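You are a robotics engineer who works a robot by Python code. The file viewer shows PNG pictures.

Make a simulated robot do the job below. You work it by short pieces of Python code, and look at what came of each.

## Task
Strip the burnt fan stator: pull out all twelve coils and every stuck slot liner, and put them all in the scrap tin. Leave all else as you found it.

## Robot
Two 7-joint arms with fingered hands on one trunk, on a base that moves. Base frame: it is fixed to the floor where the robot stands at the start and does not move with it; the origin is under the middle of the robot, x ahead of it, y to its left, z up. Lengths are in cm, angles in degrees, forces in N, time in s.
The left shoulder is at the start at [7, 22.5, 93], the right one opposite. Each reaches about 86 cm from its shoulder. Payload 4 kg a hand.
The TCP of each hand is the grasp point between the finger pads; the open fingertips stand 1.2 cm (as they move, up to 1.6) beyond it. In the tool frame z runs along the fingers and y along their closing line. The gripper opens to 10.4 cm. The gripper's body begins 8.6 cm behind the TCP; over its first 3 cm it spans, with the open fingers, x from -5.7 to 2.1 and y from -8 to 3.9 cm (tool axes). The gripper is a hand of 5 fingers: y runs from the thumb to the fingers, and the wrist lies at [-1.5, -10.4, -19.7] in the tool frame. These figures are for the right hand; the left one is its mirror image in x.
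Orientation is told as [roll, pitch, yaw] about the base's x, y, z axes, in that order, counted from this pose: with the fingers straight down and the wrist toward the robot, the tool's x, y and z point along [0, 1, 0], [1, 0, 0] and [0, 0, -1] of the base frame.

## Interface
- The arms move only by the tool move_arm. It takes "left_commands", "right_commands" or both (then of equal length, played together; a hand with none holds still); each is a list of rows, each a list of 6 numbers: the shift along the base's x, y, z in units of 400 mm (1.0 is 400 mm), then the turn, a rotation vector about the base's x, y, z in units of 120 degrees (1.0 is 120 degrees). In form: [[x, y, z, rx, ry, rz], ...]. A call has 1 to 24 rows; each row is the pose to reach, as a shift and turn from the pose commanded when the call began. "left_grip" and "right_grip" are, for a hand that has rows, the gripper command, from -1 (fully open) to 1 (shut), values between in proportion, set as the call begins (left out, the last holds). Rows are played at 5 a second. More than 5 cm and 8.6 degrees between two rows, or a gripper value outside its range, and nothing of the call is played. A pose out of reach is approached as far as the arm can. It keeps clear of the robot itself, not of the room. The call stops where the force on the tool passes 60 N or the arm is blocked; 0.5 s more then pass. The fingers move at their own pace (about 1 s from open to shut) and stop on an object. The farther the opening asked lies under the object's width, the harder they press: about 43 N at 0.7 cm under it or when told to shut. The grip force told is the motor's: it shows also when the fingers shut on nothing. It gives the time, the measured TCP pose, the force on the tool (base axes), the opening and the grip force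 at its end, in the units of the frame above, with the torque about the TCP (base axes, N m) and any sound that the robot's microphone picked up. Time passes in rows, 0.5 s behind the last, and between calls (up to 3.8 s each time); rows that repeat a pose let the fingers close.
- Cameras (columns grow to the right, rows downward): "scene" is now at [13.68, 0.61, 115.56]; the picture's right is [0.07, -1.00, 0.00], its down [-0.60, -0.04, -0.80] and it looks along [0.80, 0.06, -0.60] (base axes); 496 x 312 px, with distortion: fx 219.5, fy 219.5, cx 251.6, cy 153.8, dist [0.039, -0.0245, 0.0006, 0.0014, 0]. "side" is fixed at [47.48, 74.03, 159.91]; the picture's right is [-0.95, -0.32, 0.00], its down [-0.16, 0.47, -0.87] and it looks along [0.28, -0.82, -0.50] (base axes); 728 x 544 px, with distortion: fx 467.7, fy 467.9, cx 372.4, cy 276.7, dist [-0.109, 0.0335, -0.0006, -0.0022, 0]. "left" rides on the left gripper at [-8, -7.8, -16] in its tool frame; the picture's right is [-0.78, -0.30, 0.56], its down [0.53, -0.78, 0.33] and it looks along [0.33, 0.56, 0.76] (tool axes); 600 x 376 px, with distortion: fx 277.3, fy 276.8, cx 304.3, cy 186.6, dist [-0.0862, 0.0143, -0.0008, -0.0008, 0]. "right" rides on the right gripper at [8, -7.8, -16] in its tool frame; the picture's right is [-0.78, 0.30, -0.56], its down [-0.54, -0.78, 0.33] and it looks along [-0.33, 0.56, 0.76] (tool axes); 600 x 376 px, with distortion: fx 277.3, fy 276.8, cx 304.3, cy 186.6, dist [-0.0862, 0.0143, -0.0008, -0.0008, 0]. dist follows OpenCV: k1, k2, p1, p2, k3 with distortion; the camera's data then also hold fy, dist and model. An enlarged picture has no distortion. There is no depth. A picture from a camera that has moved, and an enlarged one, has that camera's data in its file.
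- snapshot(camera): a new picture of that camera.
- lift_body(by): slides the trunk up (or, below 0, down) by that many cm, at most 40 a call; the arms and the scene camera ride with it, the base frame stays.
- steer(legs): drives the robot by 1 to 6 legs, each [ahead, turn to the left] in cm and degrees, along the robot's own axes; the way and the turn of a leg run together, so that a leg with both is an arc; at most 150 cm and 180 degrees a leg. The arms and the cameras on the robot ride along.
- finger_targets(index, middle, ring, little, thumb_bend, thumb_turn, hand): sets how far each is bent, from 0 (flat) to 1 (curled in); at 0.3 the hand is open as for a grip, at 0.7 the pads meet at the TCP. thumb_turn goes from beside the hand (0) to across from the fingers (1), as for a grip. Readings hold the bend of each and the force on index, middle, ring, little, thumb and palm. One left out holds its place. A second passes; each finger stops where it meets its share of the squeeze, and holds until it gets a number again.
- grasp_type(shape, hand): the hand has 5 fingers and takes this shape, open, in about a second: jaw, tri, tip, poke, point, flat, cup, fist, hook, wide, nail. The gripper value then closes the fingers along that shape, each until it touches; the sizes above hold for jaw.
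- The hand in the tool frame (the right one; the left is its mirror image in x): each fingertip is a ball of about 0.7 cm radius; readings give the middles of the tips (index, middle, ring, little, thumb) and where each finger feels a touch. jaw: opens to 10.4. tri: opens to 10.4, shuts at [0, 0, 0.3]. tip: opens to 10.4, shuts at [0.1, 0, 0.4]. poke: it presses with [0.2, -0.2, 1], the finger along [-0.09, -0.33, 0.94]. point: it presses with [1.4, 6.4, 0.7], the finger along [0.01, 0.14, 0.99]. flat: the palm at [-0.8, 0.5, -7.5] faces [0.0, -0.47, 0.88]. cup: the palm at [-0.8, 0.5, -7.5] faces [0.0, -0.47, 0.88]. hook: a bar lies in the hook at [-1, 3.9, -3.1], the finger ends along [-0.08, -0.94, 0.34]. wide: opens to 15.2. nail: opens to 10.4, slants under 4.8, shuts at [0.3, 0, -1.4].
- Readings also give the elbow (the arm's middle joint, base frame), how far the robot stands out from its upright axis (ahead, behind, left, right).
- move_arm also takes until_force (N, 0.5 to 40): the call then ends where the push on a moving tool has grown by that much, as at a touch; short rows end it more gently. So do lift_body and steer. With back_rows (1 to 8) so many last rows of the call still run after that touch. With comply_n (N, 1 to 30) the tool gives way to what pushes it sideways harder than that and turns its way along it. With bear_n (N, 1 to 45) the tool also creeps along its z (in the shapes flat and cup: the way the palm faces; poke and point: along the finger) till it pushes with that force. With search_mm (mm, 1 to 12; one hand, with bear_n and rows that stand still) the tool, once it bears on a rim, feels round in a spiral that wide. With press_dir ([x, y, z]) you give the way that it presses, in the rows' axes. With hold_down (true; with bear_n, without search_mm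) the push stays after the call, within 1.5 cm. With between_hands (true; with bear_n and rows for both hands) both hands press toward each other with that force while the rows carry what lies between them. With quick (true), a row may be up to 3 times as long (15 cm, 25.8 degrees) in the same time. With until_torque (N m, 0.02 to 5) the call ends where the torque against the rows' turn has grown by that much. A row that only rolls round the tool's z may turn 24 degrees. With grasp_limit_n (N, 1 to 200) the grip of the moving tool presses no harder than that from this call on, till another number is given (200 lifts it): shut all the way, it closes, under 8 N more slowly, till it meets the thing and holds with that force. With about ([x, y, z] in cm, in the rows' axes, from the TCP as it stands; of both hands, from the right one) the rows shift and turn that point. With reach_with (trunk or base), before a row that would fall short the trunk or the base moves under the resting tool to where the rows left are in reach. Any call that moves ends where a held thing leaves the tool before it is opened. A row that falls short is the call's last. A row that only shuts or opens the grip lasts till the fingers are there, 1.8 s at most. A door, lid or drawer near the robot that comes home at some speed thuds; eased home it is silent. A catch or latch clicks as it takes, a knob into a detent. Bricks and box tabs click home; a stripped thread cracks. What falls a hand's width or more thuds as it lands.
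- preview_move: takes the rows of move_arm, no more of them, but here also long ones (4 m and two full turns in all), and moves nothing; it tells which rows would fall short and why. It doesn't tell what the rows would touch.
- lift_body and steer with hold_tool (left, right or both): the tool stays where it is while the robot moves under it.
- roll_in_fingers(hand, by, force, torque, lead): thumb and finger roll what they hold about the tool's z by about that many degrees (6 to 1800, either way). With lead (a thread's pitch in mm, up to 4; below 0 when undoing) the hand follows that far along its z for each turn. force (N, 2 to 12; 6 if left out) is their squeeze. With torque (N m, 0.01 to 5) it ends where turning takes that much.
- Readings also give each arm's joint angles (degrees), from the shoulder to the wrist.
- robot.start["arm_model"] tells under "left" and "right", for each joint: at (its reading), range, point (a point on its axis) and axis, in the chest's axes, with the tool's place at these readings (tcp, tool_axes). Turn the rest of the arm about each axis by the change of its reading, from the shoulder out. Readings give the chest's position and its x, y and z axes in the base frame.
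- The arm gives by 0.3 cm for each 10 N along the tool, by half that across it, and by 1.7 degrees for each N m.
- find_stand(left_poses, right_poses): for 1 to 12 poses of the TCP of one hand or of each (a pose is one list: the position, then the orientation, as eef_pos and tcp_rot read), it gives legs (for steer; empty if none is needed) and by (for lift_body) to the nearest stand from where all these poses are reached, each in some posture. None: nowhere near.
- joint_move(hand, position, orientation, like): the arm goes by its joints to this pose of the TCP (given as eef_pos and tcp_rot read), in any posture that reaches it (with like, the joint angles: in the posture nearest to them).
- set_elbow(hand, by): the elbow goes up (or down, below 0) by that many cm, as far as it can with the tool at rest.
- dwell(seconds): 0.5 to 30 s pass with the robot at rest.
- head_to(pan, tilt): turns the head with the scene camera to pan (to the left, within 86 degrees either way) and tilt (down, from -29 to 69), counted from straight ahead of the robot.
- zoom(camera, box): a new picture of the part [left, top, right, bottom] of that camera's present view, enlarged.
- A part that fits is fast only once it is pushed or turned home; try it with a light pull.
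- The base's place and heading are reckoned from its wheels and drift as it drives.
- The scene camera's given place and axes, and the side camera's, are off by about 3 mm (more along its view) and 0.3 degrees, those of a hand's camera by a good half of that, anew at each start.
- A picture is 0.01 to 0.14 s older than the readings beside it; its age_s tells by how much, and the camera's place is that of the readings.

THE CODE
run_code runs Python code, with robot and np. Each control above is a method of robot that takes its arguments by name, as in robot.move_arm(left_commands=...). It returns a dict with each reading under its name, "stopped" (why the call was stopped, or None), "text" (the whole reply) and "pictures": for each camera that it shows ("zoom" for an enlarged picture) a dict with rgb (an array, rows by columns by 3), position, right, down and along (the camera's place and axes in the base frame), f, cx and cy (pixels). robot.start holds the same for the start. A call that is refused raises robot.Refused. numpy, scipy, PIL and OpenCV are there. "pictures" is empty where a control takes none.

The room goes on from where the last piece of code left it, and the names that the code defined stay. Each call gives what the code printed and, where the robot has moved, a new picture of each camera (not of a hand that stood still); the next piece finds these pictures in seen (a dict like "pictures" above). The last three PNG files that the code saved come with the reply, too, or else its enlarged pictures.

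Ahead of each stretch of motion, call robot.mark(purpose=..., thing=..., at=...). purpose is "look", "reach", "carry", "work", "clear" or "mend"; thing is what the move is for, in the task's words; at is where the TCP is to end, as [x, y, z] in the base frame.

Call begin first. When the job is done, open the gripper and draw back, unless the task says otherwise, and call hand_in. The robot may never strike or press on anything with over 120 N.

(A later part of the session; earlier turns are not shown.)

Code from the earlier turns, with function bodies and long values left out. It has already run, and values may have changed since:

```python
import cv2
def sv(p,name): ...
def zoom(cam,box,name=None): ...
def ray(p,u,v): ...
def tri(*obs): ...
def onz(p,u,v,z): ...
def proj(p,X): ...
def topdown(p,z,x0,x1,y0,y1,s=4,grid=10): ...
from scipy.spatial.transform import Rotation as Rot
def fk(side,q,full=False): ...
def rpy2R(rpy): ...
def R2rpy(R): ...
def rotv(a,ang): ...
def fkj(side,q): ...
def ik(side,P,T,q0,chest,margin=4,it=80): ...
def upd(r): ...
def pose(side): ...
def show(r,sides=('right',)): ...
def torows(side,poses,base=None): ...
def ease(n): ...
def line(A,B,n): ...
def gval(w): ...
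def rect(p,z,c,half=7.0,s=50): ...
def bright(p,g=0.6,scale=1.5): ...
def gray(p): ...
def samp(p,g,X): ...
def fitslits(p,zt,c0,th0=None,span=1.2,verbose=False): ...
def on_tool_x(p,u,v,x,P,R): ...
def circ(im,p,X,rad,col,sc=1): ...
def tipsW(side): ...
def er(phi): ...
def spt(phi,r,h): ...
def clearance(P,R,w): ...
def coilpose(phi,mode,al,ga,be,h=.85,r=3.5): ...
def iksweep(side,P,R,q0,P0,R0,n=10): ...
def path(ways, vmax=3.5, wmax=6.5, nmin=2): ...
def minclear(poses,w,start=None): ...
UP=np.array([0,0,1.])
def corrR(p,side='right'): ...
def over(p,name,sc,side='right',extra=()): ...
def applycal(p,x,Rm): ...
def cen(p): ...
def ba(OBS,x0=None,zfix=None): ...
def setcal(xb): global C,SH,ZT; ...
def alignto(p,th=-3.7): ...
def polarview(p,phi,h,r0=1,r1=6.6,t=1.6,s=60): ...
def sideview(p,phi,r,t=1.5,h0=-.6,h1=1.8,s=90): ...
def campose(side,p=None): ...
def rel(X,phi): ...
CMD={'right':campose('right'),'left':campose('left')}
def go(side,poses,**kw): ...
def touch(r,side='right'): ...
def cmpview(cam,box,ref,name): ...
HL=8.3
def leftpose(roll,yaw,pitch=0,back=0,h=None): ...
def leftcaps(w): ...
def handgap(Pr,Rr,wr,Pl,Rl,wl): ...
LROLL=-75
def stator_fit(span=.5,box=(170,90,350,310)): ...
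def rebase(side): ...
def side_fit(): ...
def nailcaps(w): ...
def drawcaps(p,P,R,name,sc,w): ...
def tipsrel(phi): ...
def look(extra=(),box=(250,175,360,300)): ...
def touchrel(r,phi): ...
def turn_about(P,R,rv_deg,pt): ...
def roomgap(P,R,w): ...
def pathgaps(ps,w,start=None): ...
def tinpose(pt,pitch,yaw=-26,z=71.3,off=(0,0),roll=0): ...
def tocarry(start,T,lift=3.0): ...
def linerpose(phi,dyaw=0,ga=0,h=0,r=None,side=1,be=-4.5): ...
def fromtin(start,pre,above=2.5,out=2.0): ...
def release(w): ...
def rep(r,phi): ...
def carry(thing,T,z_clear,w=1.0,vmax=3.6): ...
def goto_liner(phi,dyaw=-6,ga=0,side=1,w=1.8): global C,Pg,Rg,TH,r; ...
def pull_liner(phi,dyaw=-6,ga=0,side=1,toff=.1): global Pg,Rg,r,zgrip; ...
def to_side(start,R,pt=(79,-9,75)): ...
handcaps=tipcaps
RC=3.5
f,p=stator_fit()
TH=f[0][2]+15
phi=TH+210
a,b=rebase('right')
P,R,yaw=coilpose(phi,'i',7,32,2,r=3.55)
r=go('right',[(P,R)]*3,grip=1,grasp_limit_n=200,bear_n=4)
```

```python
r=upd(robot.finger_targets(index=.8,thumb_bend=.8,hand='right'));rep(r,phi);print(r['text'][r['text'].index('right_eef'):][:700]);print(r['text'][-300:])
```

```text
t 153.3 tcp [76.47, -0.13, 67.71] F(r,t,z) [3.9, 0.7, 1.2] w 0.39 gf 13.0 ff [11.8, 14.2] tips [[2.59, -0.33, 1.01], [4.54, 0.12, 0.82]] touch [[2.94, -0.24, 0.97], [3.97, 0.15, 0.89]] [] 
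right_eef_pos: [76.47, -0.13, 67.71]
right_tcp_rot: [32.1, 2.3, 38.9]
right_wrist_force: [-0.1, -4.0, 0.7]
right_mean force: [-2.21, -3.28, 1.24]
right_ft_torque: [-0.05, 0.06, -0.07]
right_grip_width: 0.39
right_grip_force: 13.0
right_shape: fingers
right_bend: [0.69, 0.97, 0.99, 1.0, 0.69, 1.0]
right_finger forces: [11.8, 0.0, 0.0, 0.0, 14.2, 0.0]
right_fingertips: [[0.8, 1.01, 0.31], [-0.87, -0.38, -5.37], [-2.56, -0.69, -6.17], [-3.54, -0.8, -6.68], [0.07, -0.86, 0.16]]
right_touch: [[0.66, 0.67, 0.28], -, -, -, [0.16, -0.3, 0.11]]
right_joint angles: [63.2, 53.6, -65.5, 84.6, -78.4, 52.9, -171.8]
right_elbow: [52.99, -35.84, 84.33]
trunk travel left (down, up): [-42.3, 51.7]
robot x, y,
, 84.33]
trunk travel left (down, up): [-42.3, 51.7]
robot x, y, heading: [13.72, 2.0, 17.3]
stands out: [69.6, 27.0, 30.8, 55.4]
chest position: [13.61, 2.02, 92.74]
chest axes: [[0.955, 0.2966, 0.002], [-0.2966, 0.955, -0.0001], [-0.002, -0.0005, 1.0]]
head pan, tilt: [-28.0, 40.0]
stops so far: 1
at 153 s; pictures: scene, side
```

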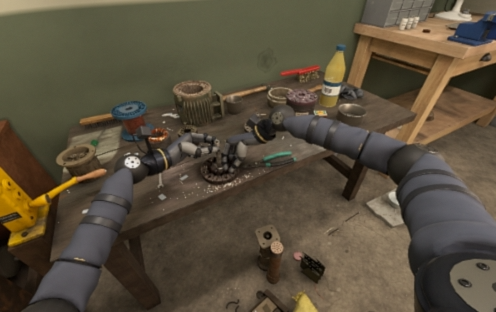

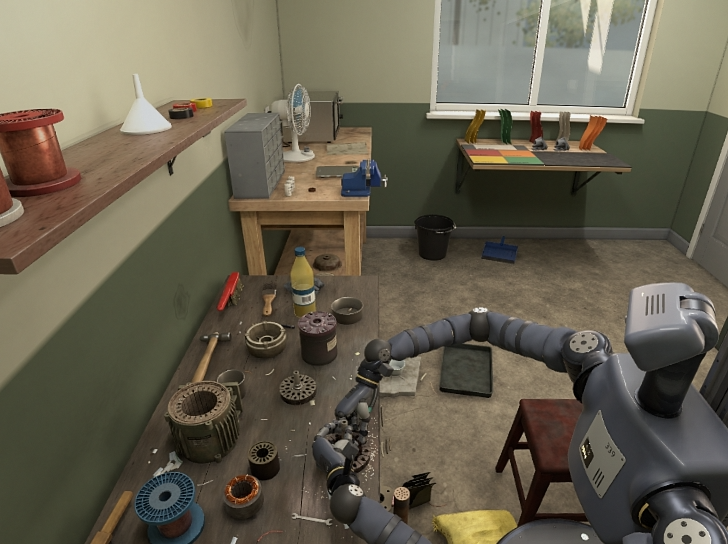

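```python
a,b=rebase('right')
r=go('right',[(a,b)]*3,grip=1,grasp_limit_n=200,bear_n=6);rep(r,phi);print(r['right_shape'],r['right_fingertips'][::4],r['right_wrist_force'])
r=upd(robot.dwell(seconds=.5));rep(r,phi)
```

```text
t 154.4 tcp [76.2, -0.05, 67.75] F(r,t,z) [7.1, -0.8, 4.7] w 1.11 gf 43.1 ff [31.8, 40.3] tips [[2.58, -0.21, 0.79], [4.32, -0.08, 0.87]] touch [[2.98, -0.24, 0.87], [3.92, 0.05, 0.85]] [] 
tip [[0.19, 1.13, 0.28], [-0.09, -0.58, 0.08]] [-7.0, -5.6, 6.7]
t 154.9 tcp [76.21, -0.05, 67.75] F(r,t,z) [8.7, -1.9, 6.5] w 1.11 gf 42.9 ff [31.6, 40.5] tips [[2.59, -0.22, 0.78], [4.32, -0.08, 0.86]] touch [[3.04, -0.25, 0.95], [3.88, -0.08, 0.8]] []
at 155 s; pictures: scene, right, side
```

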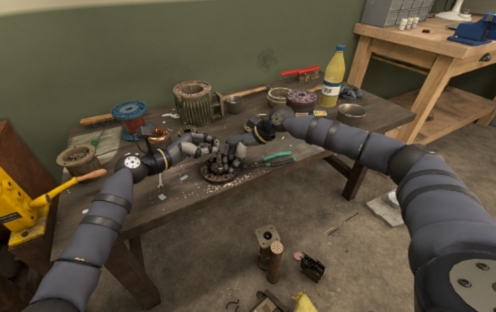

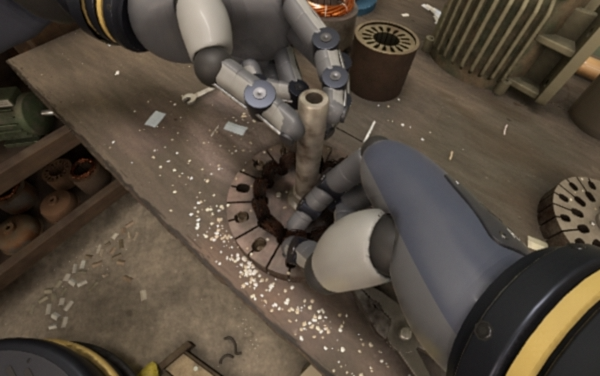

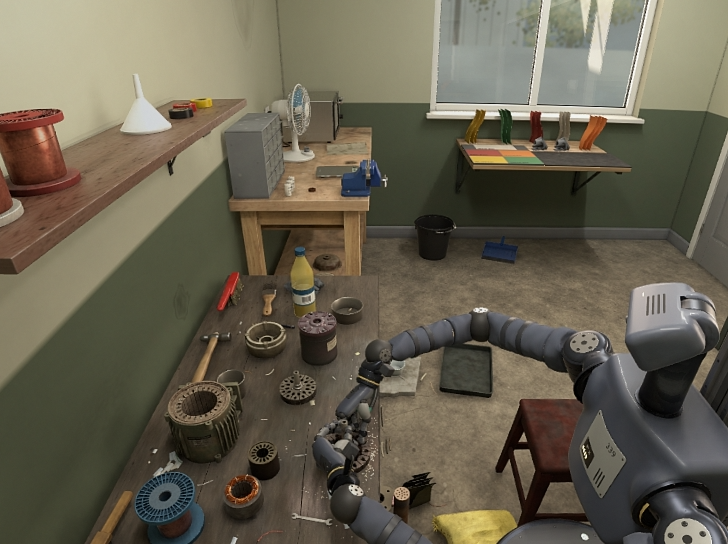

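```python
a,b=rebase('right');E=er(phi)
robot.mark(purpose='work',thing='coil',at=list(a+UP*2.5))
r=go('right',[(a+(UP*.9+E*.3)*s,b) for s in (.25,.5,.75,1)]);rep(r,phi)
a,b=CMD['right']
for d in (.5,-.5):
    a1,_=CMD['right']
    r=go('right',[(a1+(a+E*d-a1)*s,b) for s in (.4,.8,1)]);rep(r,phi);print('   ',r['right_ft_torque'],'left',r['left_wrist_force'])
    if r['stopped'] or 'heard' in r['text']: break
```

```text
t 156.1 tcp [75.77, -0.01, 67.97] F(r,t,z) [1.9, -1.2, -5.4] w 1.19 gf 42.8 ff [29.9, 32.9] tips [[2.69, -0.33, 1.04], [4.3, -0.02, 1.0]] touch [[3.05, -0.27, 0.98], [3.93, -0.04, 0.91]] [] 
t 156.9 tcp [75.9, -0.33, 68.0] F(r,t,z) [-0.2, -1.6, -10.3] w 1.27 gf 42.9 ff [29.6, 29.6] tips [[2.78, -0.38, 1.07], [4.53, 0.02, 1.03]] touch [[3.18, -0.39, 1.07], [4.07, -0.06, 1.06]] [] 
    [-0.02, 0.05, -0.13] left [1.1, 0.3, 18.0]
t 157.7 tcp [76.2, -0.07, 68.05] F(r,t,z) [13.1, -3.6, -8.1] w 1.36 gf 43.0 ff [24.1, 37.0] tips [[2.57, -0.2, 1.16], [4.28, 0.14, 1.03]] touch [[2.87, -0.14, 1.23], [3.81, 0.12, 1.15]] [] 
    [-0.09, 0.08, -0.05] left [6.9, 2.0, 17.0]
at 158 s; pictures: scene, side
```

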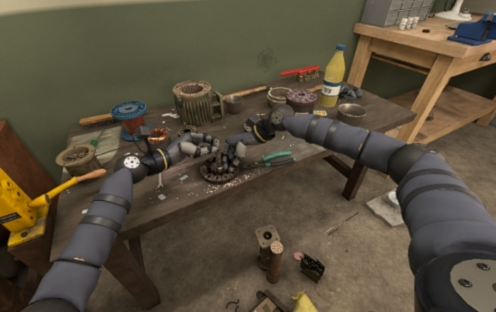

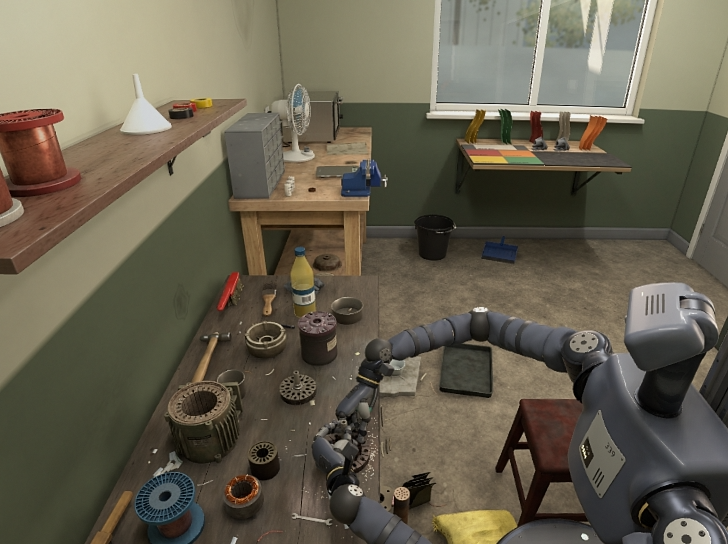

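```python
p=zoom('left',[255,270,345,335]);bright(p,g=.45,scale=1.8).save('b.png')
p=zoom('scene',[210,150,250,185]);bright(p,g=.5,scale=1.8).save('c.png')
look([spt(phi,RC,1.15)])
print(r['right_fingertips'][::4],r['right_bend'])
```

```text
[[0.17, 1.21, 0.23], [-0.4, -0.43, 0.11]] [0.68, 1.0, 1.0, 1.0, 0.7, 1.0]
at 158 s; pictures: b.png, c.png, a.png
```

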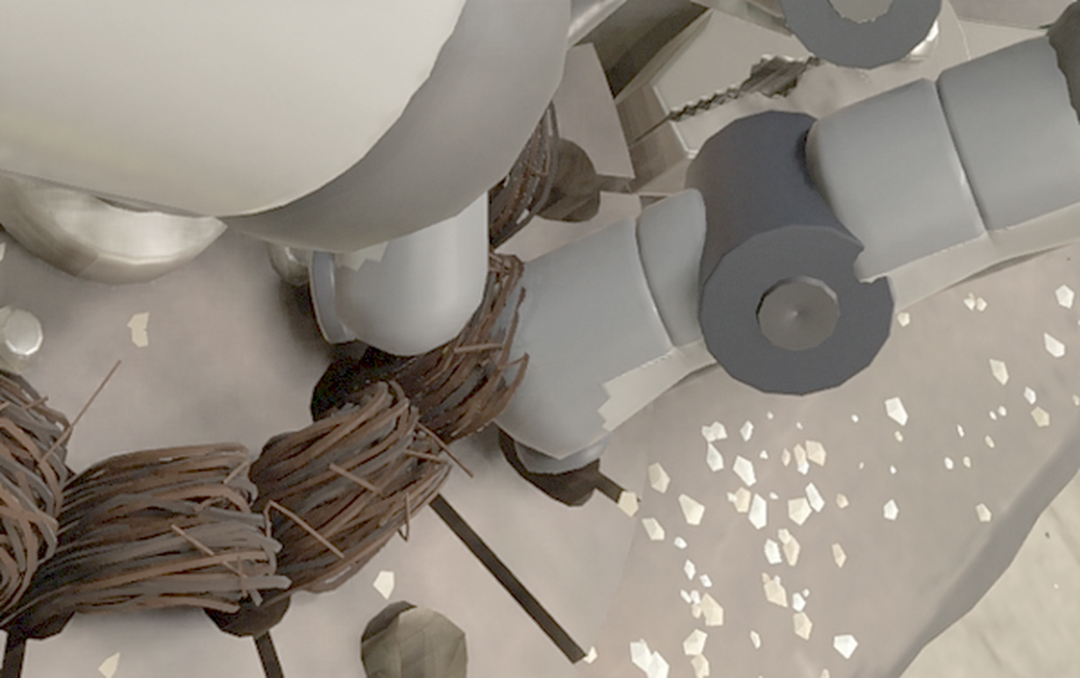

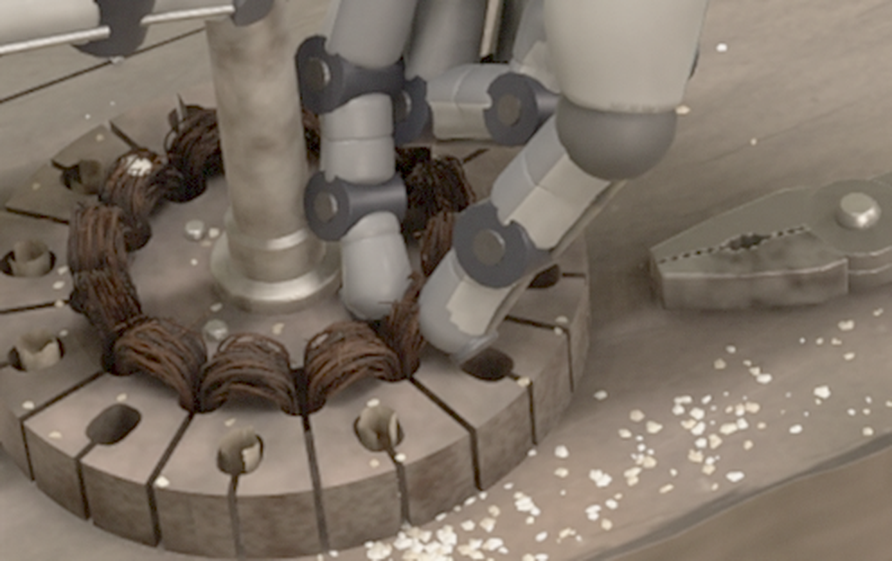

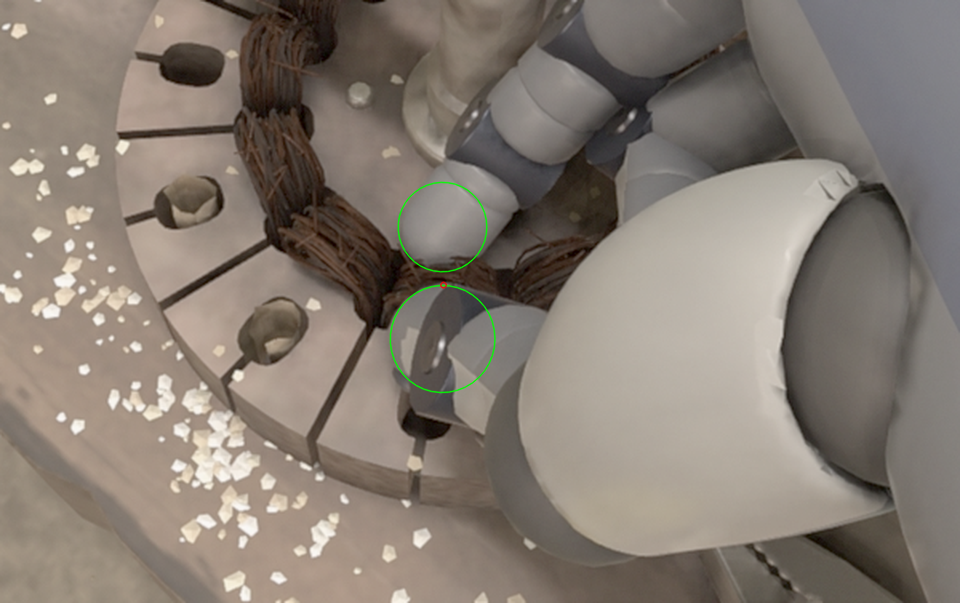

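```python
BOX=[255,270,345,335]
def gz(): 
    p=zoom('left',BOX);return cv2.cvtColor(np.array(bright(p,g=.45,scale=1.8)),cv2.COLOR_RGB2GRAY).astype(np.float32),p
g0,p0=gz()
def track(g,c,hw=35,s=70,ref=None):
    ref=g0 if ref is None else ref
    x,y=c;T=ref[y-hw:y+hw,x-hw:x+hw];x0=max(0,x-hw-s);y0=max(0,y-hw-s)
    M=cv2.matchTemplate(g[y0:y+hw+s,x0:x+hw+s],T,cv2.TM_CCOEFF_NORMED);_,v,_,l=cv2.minMaxLoc(M)
    return (l[0]+x0+hw-x,l[1]+y0+hw-y,round(v,2))
X=spt(phi,4.4,1.0)
for d,nm in ((UP,'up'),(er(phi),'r'),(er(phi+90),'t')): print(nm,((proj(p0,X+d)-proj(p0,X))*1.8).round())
PTS=dict(thumb=(600,420),ipd=(797,313),index=(345,300),coil=(470,360),nb=(360,480))
def tr():
    g,_=gz();print('     ',{k:track(g,c) for k,c in PTS.items()})
a,b=CMD['right']
r=go('right',[(a+(E*.65-UP*.45)*s,b) for s in (.5,1,1)]);rep(r,phi);tr()
for k in range(5):
    a,b=CMD['right']
    r=go('right',[(a-UP*.3*s,b) for s in (.5,1,1)]);Fm=rep(r,phi);tr()
    if Fm[2]>24: break
```

```text
up [[ 71. -45.]]
r [[88. 65.]]
t [[ 27. -96.]]
t 158.4 tcp [76.14, 0.03, 67.91] F(r,t,z) [1.8, -2.0, -4.0] w 1.37 gf 42.9 ff [29.9, 31.5] tips [[2.72, -0.25, 1.12], [4.37, 0.19, 1.06]] touch [[2.89, -0.17, 1.12], [3.86, 0.05, 1.0]] [] 
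      {'thumb': (0, 1, 0.99), 'ipd': (2, 6, 0.97), 'index': (1, 5, 0.99), 'coil': (2, 0, 0.88), 'nb': (1, 0, 0.96)}
t 159.1 tcp [75.96, -0.14, 67.99] F(r,t,z) [2.3, -0.3, 0.8] w 1.39 gf 43.0 ff [30.6, 32.4] tips [[2.53, -0.23, 1.07], [4.37, 0.12, 0.96]] touch [[2.94, -0.24, 1.06], [3.81, -0.0, 0.96]] [] 
      {'thumb': (-3, 4, 0.97), 'ipd': (0, 11, 0.97), 'index': (-2, 8, 0.98), 'coil': (1, 0, 0.87), 'nb': (2, -1, 0.94)}
t 159.8 tcp [75.95, -0.17, 67.94] F(r,t,z) [2.9, -2.7, 6.5] w 1.4 gf 42.9 ff [31.2, 33.2] tips [[2.65, -0.14, 1.04], [4.27, 0.23, 0.84]] touch [[2.92, -0.19, 0.97], [3.89, 0.26, 0.98]] [] 
      {'thumb': (-5, 3, 0.91), 'ipd': (-2, 13, 0.97), 'index': (-5, 10, 0.98), 'coil': (1, -1, 0.89), 'nb': (2, -2, 0.95)}
t 160.5 tcp [76.15, -0.15, 67.83] F(r,t,z) [5.4, -3.0, 9.4] w 1.4 gf 43.1 ff [30.4, 36.1] tips [[2.62, -0.11, 1.0], [4.39, 0.25, 0.88]] touch [[2.97, -0.16, 0.9], [3.81, 0.17, 0.84]] [] 
      {'thumb': (-6, 2, 0.83), 'ipd': (-6, 12, 0.97), 'index': (-6, 8, 0.98), 'coil': (1, -2, 0.88), 'nb': (1, -2, 0.95)}
t 161.5 tcp [76.16, -0.15, 67.78] F(r,t,z) [6.1, -2.3, 14.8] w 1.4 gf 43.4 ff [30.9, 37.2] tips [[2.55, -0.09, 1.0], [4.32, 0.27, 0.87]] touch [[2.92, -0.12, 1.04], [3.83, 0.17, 0.83]] [] 
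      {'thumb': (-10, 7, 0.72), 'ipd': (-8, 17, 0.96), 'index': (-8, 10, 0.98), 'coil': (2, 0, 0.88), 'nb': (3, -1, 0.94)}
t 162.2 tcp [76.11, -0.17, 67.79] F(r,t,z) [7.3, -2.0, 17.8] w 1.4 gf 43.3 ff [34.9, 41.3] tips [[2.58, -0.21, 0.93], [4.38, 0.12, 0.91]] touch [[3.03, -0.14, 0.87], [3.86, 0.15, 0.73]] [] 
      {'thumb': (-10, 5, 0.69), 'ipd': (-10, 16, 0.97), 'index': (-8, 12, 0.97), 'coil': (2, -1, 0.86), 'nb': (3, -2, 0.94)}
at 162 s; pictures: scene, side, 690_zoom.png, 694_zoom.png, 698_zoom.png
```

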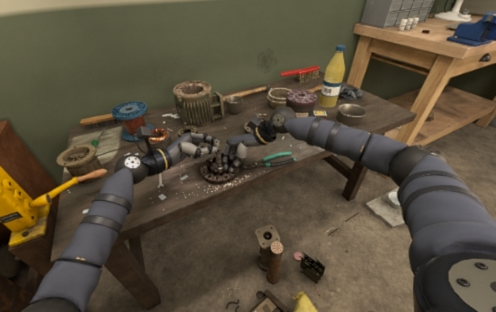

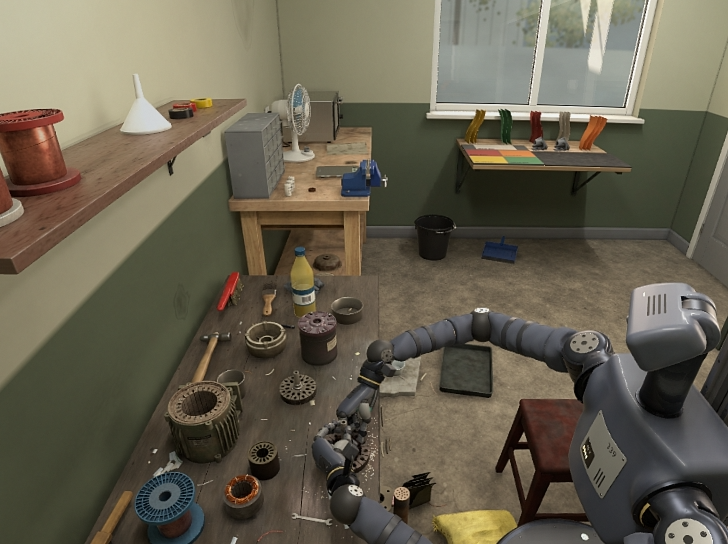

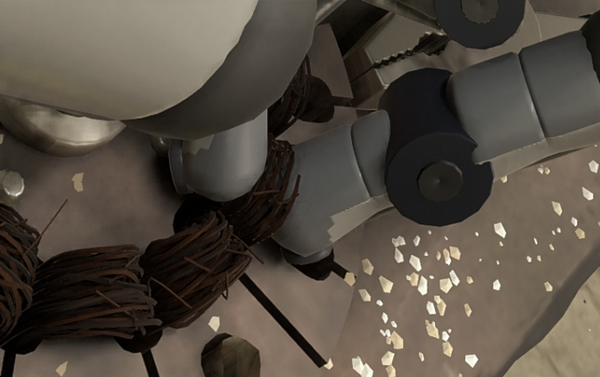

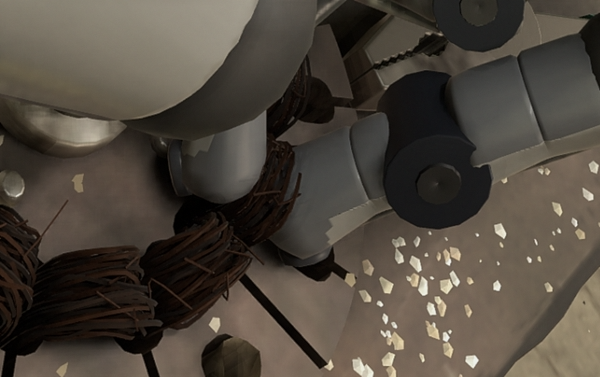

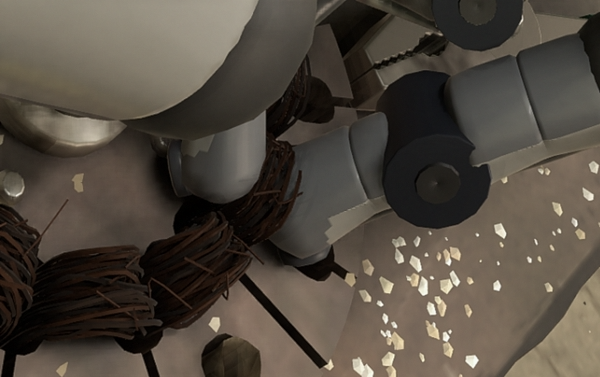

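```python
al,bl=rebase('left');print(al)
robot.mark(purpose='work',thing='stator',at=list(al))
r=go('left',[(al,bl)]*3,grip=1,grasp_limit_n=16);show(r,('left','right'));print(touch(r,'left'),[l for l in r['text'].split('\n') if 'pressing' in l or 'left_fingertips' in l])
```

```text
[78.85022073  3.19266202 74.60302246]
t 163.3 stopped None
  left [78.76, 3.38, 74.68] [-75.1, -0.9, -4.3] F [6.6, 1.0, 14.6] w 1.0 gf 16.9 ff [11.1, 11.4, 0.1, 0.0, 15.0, 0.0]
  right [76.12, -0.18, 67.79] [32.4, 1.1, 39.0] F [-7.0, -4.4, 17.9] w 1.4 gf 43.1 ff [38.6, 0.0, 0.0, 0.0, 41.3, 0.0]
['left_mean force: [7.75, 1.57, 15.26]', 'left_touch: [[-1.06, 0.99, 0.37], [0.88, 0.88, 0.32], -, -, [-0.46, -0.56, 0.31]]', 'right_mean force: [-6.84, -4.48, 18.76]'] ['left_fingertips: [[-1.07, 1.41, 0.54], [0.95, 1.34, 0.31], [2.47, -0.43, -6.63], [3.77, -0.61, -7.07], [-0.49, -0.93, 0.17]]']
at 163 s; pictures: scene, side
```

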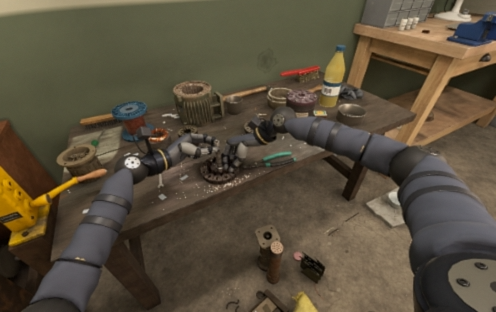

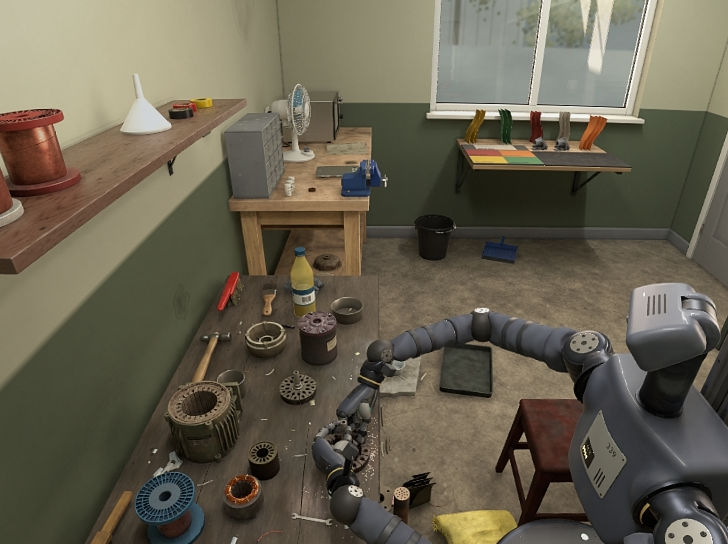

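```python
def lrep(r):
    m=[l for l in r['text'].split('\n') if l.startswith('left_mean')]
    print(r['t'],r['left_eef_pos'],campose('left')[0].round(2),m or r['left_wrist_force'],r['left_finger forces'],r['left_grip_force'],np.array(r['left_fingertips'])[[0,1,4]].tolist())
for k in range(2):
    al,bl=CMD['left']
    r=go('left',[(al-UP*.25,bl)]*3);lrep(r)
```

```text
164.0 [78.76, 3.3, 74.59] [78.83  3.36 74.18] ['left_mean force: [7.63, 2.62, 14.71]'] [9.4, 11.3, 0.1, 0.1, 12.7, 0.0] 15.6 [[-0.97, 1.39, 0.52], [0.8, 1.33, 0.32], [-0.49, -0.93, 0.17]]
164.7 [78.75, 3.34, 74.19] [78.78  3.4  73.86] ['left_mean force: [5.79, 2.42, 13.24]'] [9.4, 10.1, 0.0, 0.1, 13.3, 0.0] 16.3 [[-0.97, 1.39, 0.52], [0.8, 1.33, 0.32], [-0.49, -0.93, 0.17]]
at 165 s; pictures: scene, left, side
```

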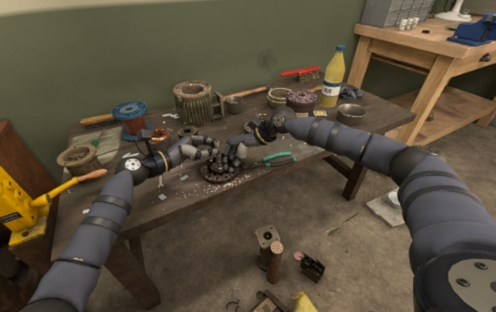

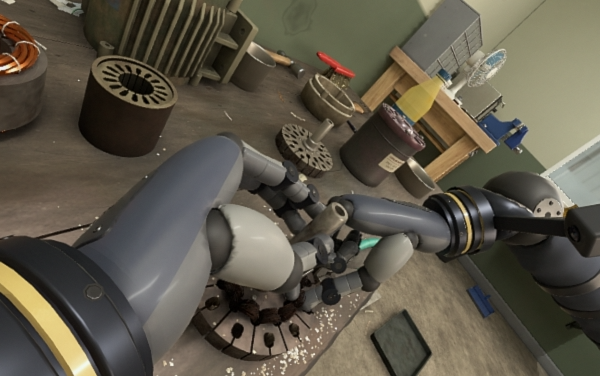

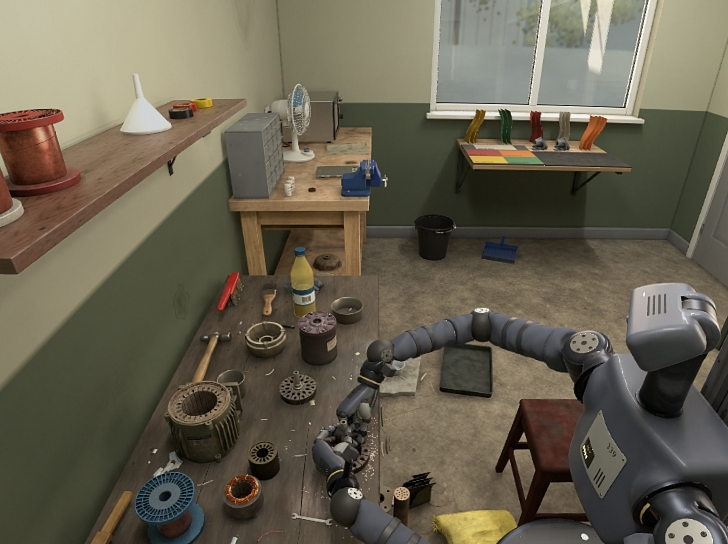

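```python
al,bl=rebase('left')
f,p=stator_fit();print(f)
Pl,Rl=leftpose(LROLL,-5,back=-.2);print(al,Pl,HL)
Pl=np.r_[al[:2],75.35]
robot.mark(purpose='mend',thing='stator',at=list(Pl))
r=go('left',[(al+UP*h,bl) for h in (.3,.6,.9)]+[(Pl+UP*.65,bl)],grip=gval(2.2));lrep(r)
```

```text
(array([78.897,  2.883,  2.506]), 5, 0.003)
[78.77588418  3.39750622 73.86426364] [78.8862093   2.87311251 75.09294095] 8.3
166.8 [78.69, 3.13, 75.06] [78.86  3.17 74.73] [-0.8, -0.7, 0.0] [0.0, 0.0, 0.0, 0.0, 0.0, 0.1] 0.1 [[-1.0, 1.99, 0.46], [0.76, 1.78, 0.34], [-0.33, -1.64, 0.17]]
at 167 s; pictures: scene, left, side, 710_zoom.png
```

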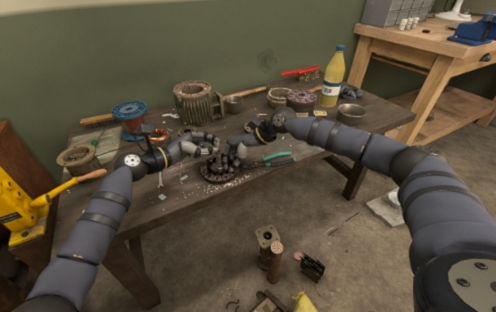

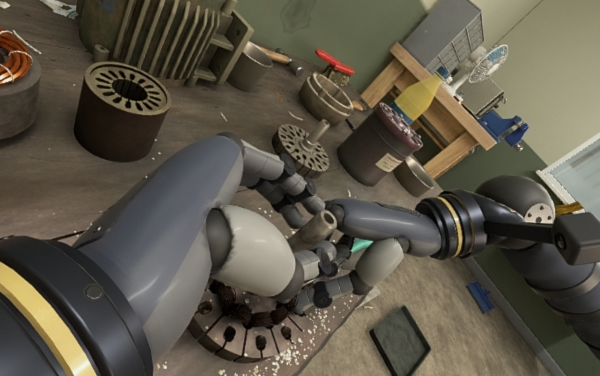

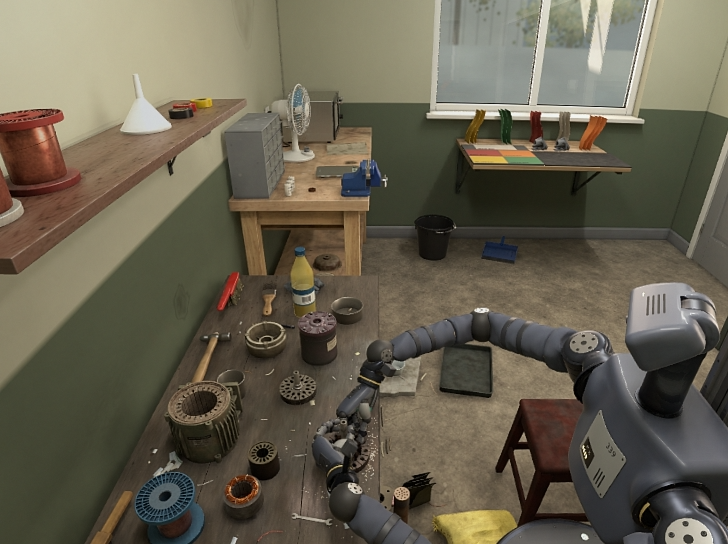

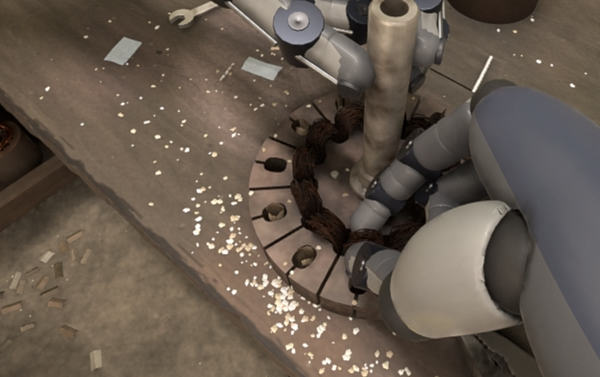

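```python
al,bl=rebase('left')
robot.mark(purpose='work',thing='stator',at=list(al))
r=go('left',[(al+np.array([.03,-.1,.3]),bl)]*3,grip=1,grasp_limit_n=200);lrep(r)
al,bl=rebase('left')
r=go('left',[(al,bl)]*4,bear_n=21,press_dir=[0,0,-1],hold_down=True);lrep(r)
C=f[0][:2].copy();TH=f[0][2]+15;phi=TH+210
rep(r,phi)
```

```text
167.9 [78.77, 2.88, 75.23] [78.73  2.98 75.07] ['left_mean force: [1.14, -0.46, 0.05]'] [18.2, 17.3, 0.0, 0.0, 34.9, 0.1] 42.8 [[-1.22, 1.21, 0.35], [1.1, 1.39, 0.27], [0.14, -0.97, 0.15]]
169.2 [78.58, 2.97, 75.04] [78.71  2.91 74.87] ['left_mean force: [-2.21, -2.09, 12.57]'] [20.7, 21.7, 0.0, 0.1, 42.3, 0.0] 43.6 [[-1.08, 1.31, 0.49], [0.76, 1.49, 0.28], [-0.19, -0.79, 0.04]]
t 169.2 tcp [76.1, -0.19, 67.79] F(r,t,z) [6.4, -1.7, 17.1] w 1.4 gf 42.8 ff [39.8, 40.0] tips [[2.5, -0.14, 0.94], [4.31, 0.03, 0.95]] touch [[2.92, -0.14, 0.81], [3.84, 0.1, 0.82]] []
at 169 s; pictures: scene, left, side
```

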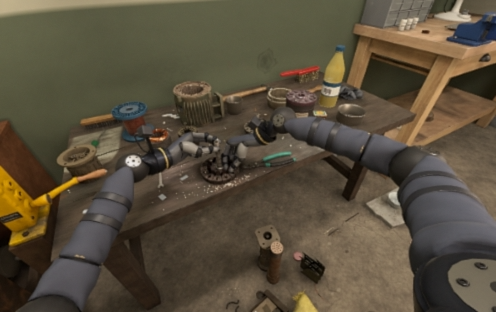

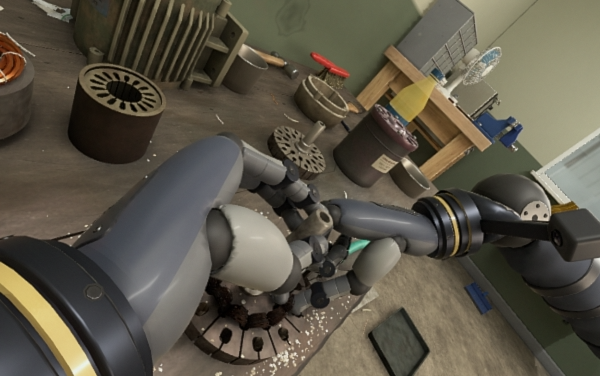

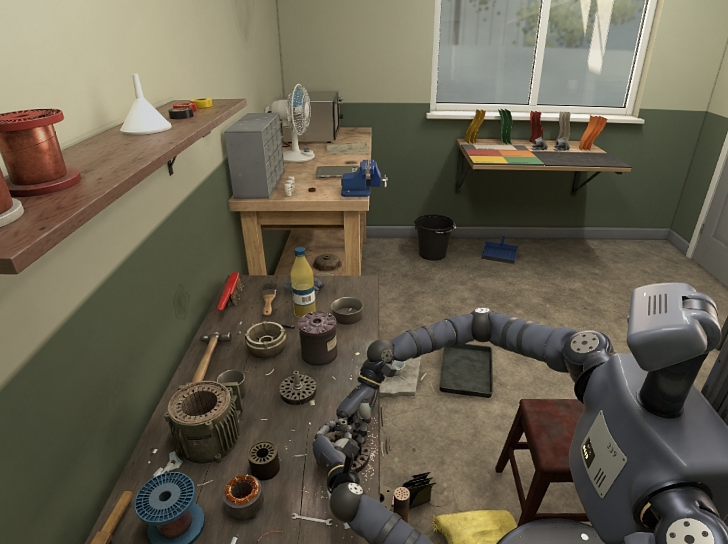

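```python
a,b=rebase('right');E=er(phi)
al,bl=campose('left')
for h in (2,2.5,3): print(h,handgap(a+UP*h,b,.5,al+[0,0,.25],bl,1),clearance(a+UP*h,b,.5)[0])
robot.mark(purpose='work',thing='coil',at=list(a+UP*2.5))
r=go('right',[(a+UP*3.6+E*.35,b)]);rep(r,phi);lrep(r)
look([spt(phi,RC,1.15)])
```

```text
2 0.65 0.43281986968481756
2.5 0.49 0.43281986968481756
3 0.38 0.43281986968481756
t 170.3 tcp [75.81, -0.54, 70.49] F(r,t,z) [-0.2, 0.2, 0.5] w 0.15 gf 0.1 ff [0.0, 0.0] tips [[4.01, -0.28, 3.58], [4.0, 0.66, 3.41]] touch None [] stopped in row 1 (right hand): the held thing left the tool; the commanded pose is now the measured one
170.3 [78.79, 2.8, 74.84] [78.81  2.73 74.63] [-3.0, -2.7, 18.7] [19.6, 20.8, 0.0, 0.0, 41.0, 0.0] 43.1 [[-1.08, 1.31, 0.49], [0.76, 1.49, 0.28], [-0.41, -0.81, 0.04]]
at 170 s; pictures: scene, right, side, a.png
```

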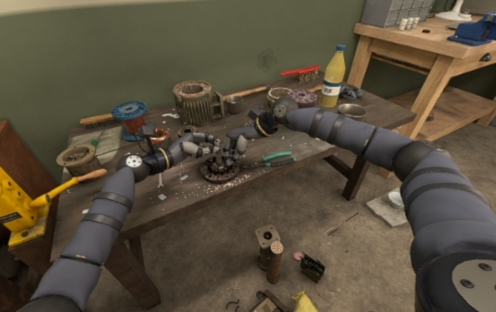

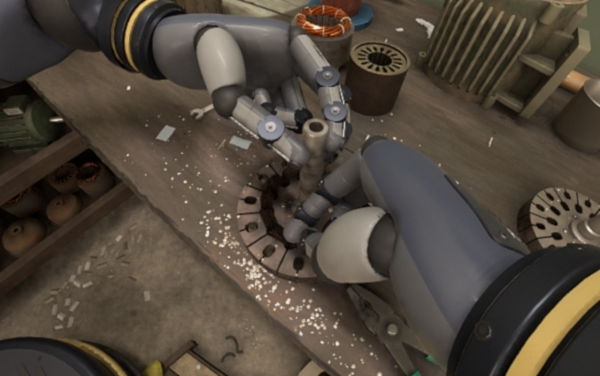

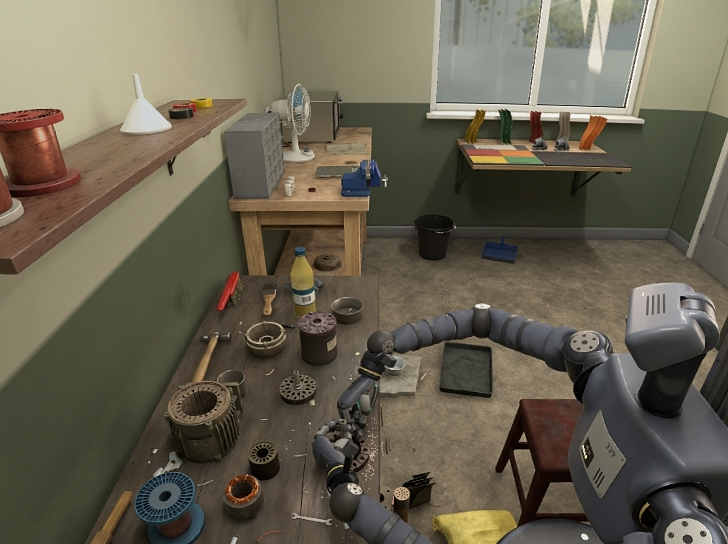

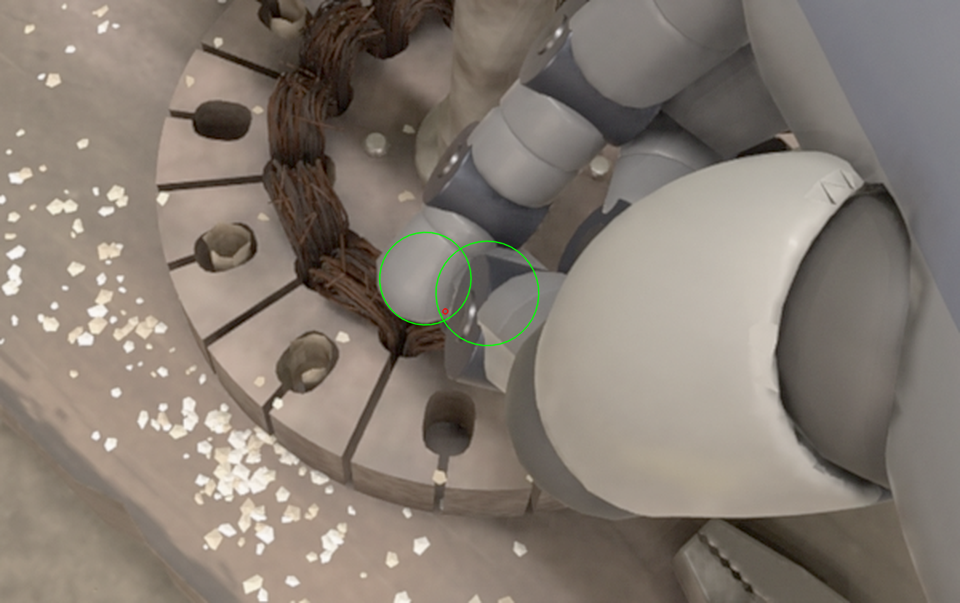

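```python
f,p=stator_fit();print(f)
C=f[0][:2].copy();TH=f[0][2]+15;phi=TH+210
P,R,yaw=coilpose(phi,'i',8,30,-14,h=.42,r=4.62)
print(P,yaw,clearance(P,R,3.65),clearance(P,R,2.4),handgap(P,R,3.65,*campose('left'),1),roomgap(P,R,3.65))
a,b=rebase('right')
ps=line((a,b),(P+UP*1.5,R),4)+[(P+UP*h,R) for h in (.9,.45,.15,0)]
print(pathgaps(ps,3.65))
print(robot.preview_move(right_commands=torows('right',ps,CMD['right']))['text'][:400])
S,rr,tg=handcaps(3.65)
for i in (0,18): print(rel(P+R@S[i],phi))
```

```text
(array([79.132,  2.847,  4.315]), 7, 0.003)
[76.21884704 -0.80933095 67.51460436] 41.315000000000055 (np.float64(0.5844716878764912), np.float64(1.4696641843265723)) (np.float64(0.9955891321117748), np.float64(1.4696641843265723)) 1.6 {'motor': np.float64(19.691425942649733), 'bottle': np.float64(44.48297255943061), 'st2': np.float64(12.166024763471388), 'tin': np.float64(36.24748003037784), 'table': np.float64(-0.32928939088745324)}
{'motor': 19.7, 'bottle': 44.3, 'st2': 12.2, 'tin': 36.2, 'table': -0.3, 'shaft': -0.1, 'left': 0.2}
right hand would fall short: row 3, 4, 5, 6, 7, 8 (row 3: joint 7 at its end (1 is at the shoulder); short by 0.7 cm and 7.0 degrees; another posture of the arm reaches the last pose; with reach_with the robot looks for a place from which the rows are in reach)
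right fingertips at the last pose, as now bent (base frame): [[76.3, -0.6, 67.4], [77.4, -4.2, 71.0], [78.3, -5.7, 70.7], [79.1, -6.7, 70.
[2.16 0.34 1.02]
[ 7.09 -0.31 -0.14]
at 170 s; pictures: scene, side, 734_zoom.png
```

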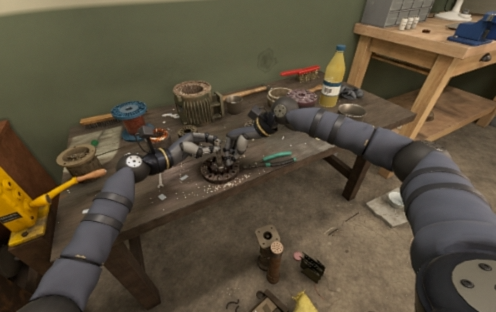

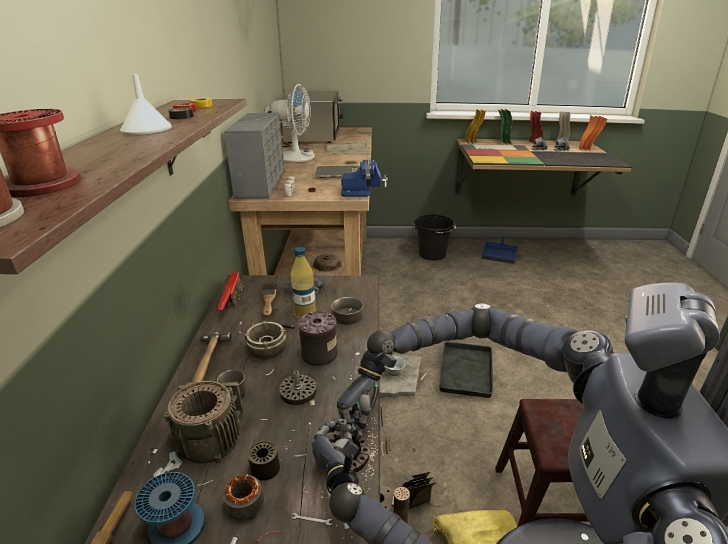

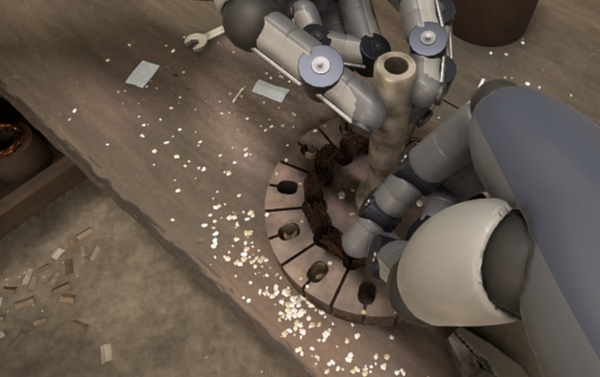

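```python
def reach_ok(P,R,side='right'):
    t=robot.preview_move(**{side+'_commands':torows(side,line(CMD[side],(P,R),8),CMD[side])})['text']
    return 'ok' if t.startswith('every') else t[:110]
Lp=campose('left');Lp=(Lp[0]+[0,0,.2],Lp[1])
for k in (270,300):
  for al in (0,8):
    for ga in (-50,-40,-30,30,36):
        for be in (0,6):
            P,R,yaw=coilpose(TH+k,'t',al,ga,be)
            cs=clearance(P,R,1.3)
            S,rr,tg=handcaps(1.3);low=((P+S@R.T)[:,2]-rr)[tg>=20].min()-64.85
            if cs[0]>-.35: print(k,al,ga,be,round(yaw),np.round(cs,2),round(clearance(P,R,.3)[0],2),handgap(P,R,1.3,*Lp,1),round(low,1),reach_ok(P,R))
```

```text
270 0 -50 0 -71 [0.03 2.89] 0.33 0.7 5.8 right hand would fall short: row 7, 8 (row 7: the arm is stretched; short by 0.7 cm and 14.0 degrees; no clear
270 0 -50 6 -71 [0.12 2.88] 0.43 1.23 6.6 right hand would fall short: row 7, 8 (row 7: the arm is stretched; short by 0.7 cm and 14.0 degrees; no clear
270 0 -40 0 -71 [-0.12  3.17] 0.14 -0.56 8.9 right hand would fall short: row 7, 8 (row 7: the arm is stretched; short by 0.2 cm and 5.0 degrees; no clear 
270 0 -40 6 -71 [-0.    3.16] 0.27 0.29 9.7 right hand would fall short: row 7, 8 (row 7: the arm is stretched; short by 0.2 cm and 4.0 degrees; no clear 
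270 0 -30 6 -71 [-0.21  3.35] 0.06 -0.48 12.2 right hand would fall short: row 8 (row 8: the arm is stretched; short by 0.2 cm and 3.0 degrees; no clear pos
270 0 30 6 -71 [-0.21  1.79] 0.06 -0.09 10.7 ok
270 0 36 0 -71 [-0.2   1.36] 0.04 0.47 9.3 ok
270 0 36 6 -71 [-0.07  1.12] 0.19 0.53 9.8 ok
270 8 -50 0 -63 [-0.32  2.89] -0.03 -0.57 5.8 right hand would fall short: row 7, 8 (row 7: the arm is stretched; short by 0.5 cm and 10.0 degrees; no clear
270 8 -50 6 -63 [-0.21  2.88] 0.09 0.06 6.6 right hand would fall short: row 7, 8 (row 7: the arm is stretched; short by 0.6 cm and 9.0 degrees; no clear 
270 8 30 0 -63 [0.02 1.97] 0.24 0.28 10.2 ok
270 8 30 6 -63 [0.14 1.79] 0.38 0.44 10.7 ok
270 8 36 0 -63 [0.16 1.36] 0.41 1.0 9.3 ok
270 8 36 6 -63 [0.25 1.12] 0.53 1.06 9.8 ok
300 0 -50 0 -41 [0.03 2.89] 0.33 -2.78 5.8 right hand would fall short: row 8 (row 8: the arm is stretched; short by 0.7 cm and 8.0 degrees; no clear pos
300 0 -50 6 -41 [0.12 2.88] 0.43 -2.07 6.6 right hand would fall short: row 8 (row 8: the arm is stretched; short by 0.7 cm and 10.0 degrees; no clear po
300 0 -40 0 -41 [-0.12  3.17] 0.14 -3.61 8.9 ok
300 0 -40 6 -41 [-0.    3.16] 0.27 -2.5 9.7 ok
300 0 -30 6 -41 [-0.21  3.35] 0.06 -1.83 12.2 ok
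300 0 30 6 -41 [-0.21  1.79] 0.06 0.62 10.7 ok
300 0 36 0 -41 [-0.2   1.36] 0.04 1.0 9.3 ok
300 0 36 6 -41 [-0.07  1.12] 0.19 1.17 9.8 ok
300 8 -50 0 -33 [-0.32  2.89] -0.03 -3.94 5.8 right hand would fall short: row 8 (row 8: the arm would meet the other arm; short by 0.3 cm and 5.0 degrees; 
300 8 -50 6 -33 [-0.21  2.88] 0.09 -3.45 6.6 right hand would fall short: row 8 (row 8: joint 4 at its end (1 is at the shoulder); short by 0.4 cm and 4.0 
300 8 30 0 -33 [0.02 1.97] 0.24 0.94 10.2 ok
300 8 30 6 -33 [0.14 1.79] 0.38 1.19 10.7 ok
300 8 36 0 -33 [0.16 1.36] 0.41 1.6 9.3 ok
300 8 36 6 -33 [0.25 1.12] 0.53 1.73 9.8 ok
at 170 s; pictures: scene, side
```

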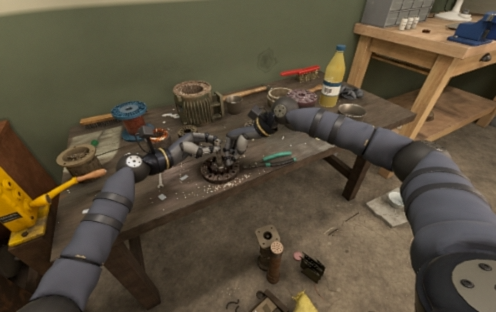

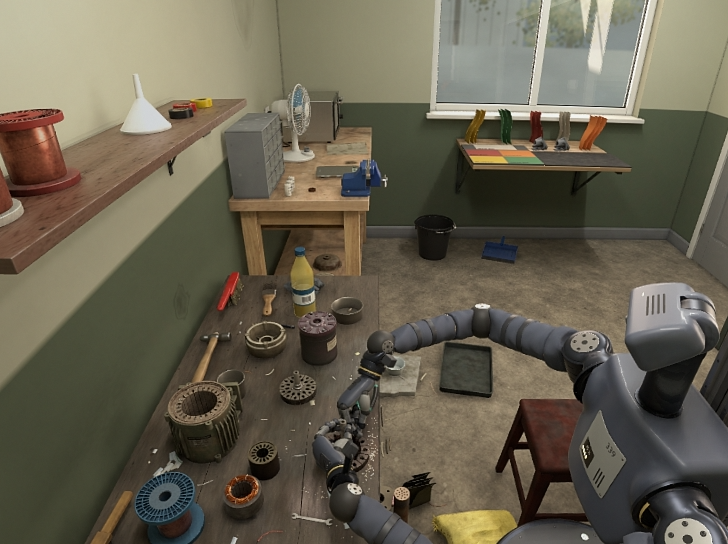

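```python
def slerp(A,B,s): return Rot.from_rotvec(Rot.from_matrix(B@A.T).as_rotvec()*s).as_matrix()@A
phi=TH+300
P,R,yaw=coilpose(phi,'t',4,32,3,h=.88)
a,b=rebase('right')
ways=[(a,b),(spt(245,6.0,3.9),slerp(b,R,.2)),(spt(285,6.3,3.8),slerp(b,R,.72)),(P+UP*2.0+er(phi)*.5,R),(P+UP*1.2,R)]
ps=path(ways,vmax=2.0);print(len(ps),pathgaps(ps,1.3))
for p_,t_ in ps: print(p_.round(1),R2rpy(t_).round(),round(clearance(p_,t_,1.3)[0],2),handgap(p_,t_,1.3,*Lp,1))
print(robot.preview_move(right_commands=torows('right',ps,CMD['right']))['text'][:100])
```

```text
14 {'motor': 19.3, 'bottle': 44.3, 'st2': 11.3, 'tin': 38.9, 'table': 1.9, 'shaft': -0.0, 'left': 0.8}
[76.  -0.9 70.5] [32.  2. 36.] 1.26 1.11
[76.2 -1.7 70.6] [32.  2. 32.] 2.23 2.12
[76.5 -2.4 70.7] [32.  2. 27.] 3.09 3.05
[76.8 -2.7 70.7] [32.  2. 21.] 3.52 3.69
[77.5 -2.9 70.7] [32.  2. 14.] 3.74 4.17
[78.3 -3.  70.7] [32.  2.  7.] 4.04 4.62
[79.2 -3.1 70.6] [32.  3. -0.] 4.41 5.08
[80.  -3.2 70.6] [32.  3. -7.] 4.16 5.05
[80.7 -3.2 70.6] [ 32.   3. -14.] 3.99 4.74
[81.2 -2.8 70.5] [ 32.   3. -22.] 3.44 4.01
[81.7 -1.7 70.4] [ 32.   3. -30.] 2.31 2.62
[82.  -0.7 70.2] [ 32.   3. -35.] 1.09 1.45
[82.1  0.  70. ] [ 32.   3. -37.] 0.33 0.75
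[81.7  0.4 69.2] [ 32.   3. -37.] -0.04 0.6
every row is in reach
right fingertips at the last pose, as now bent (base frame): [[82.1, 0.3, 69.0
at 170 s; pictures: scene, side
```

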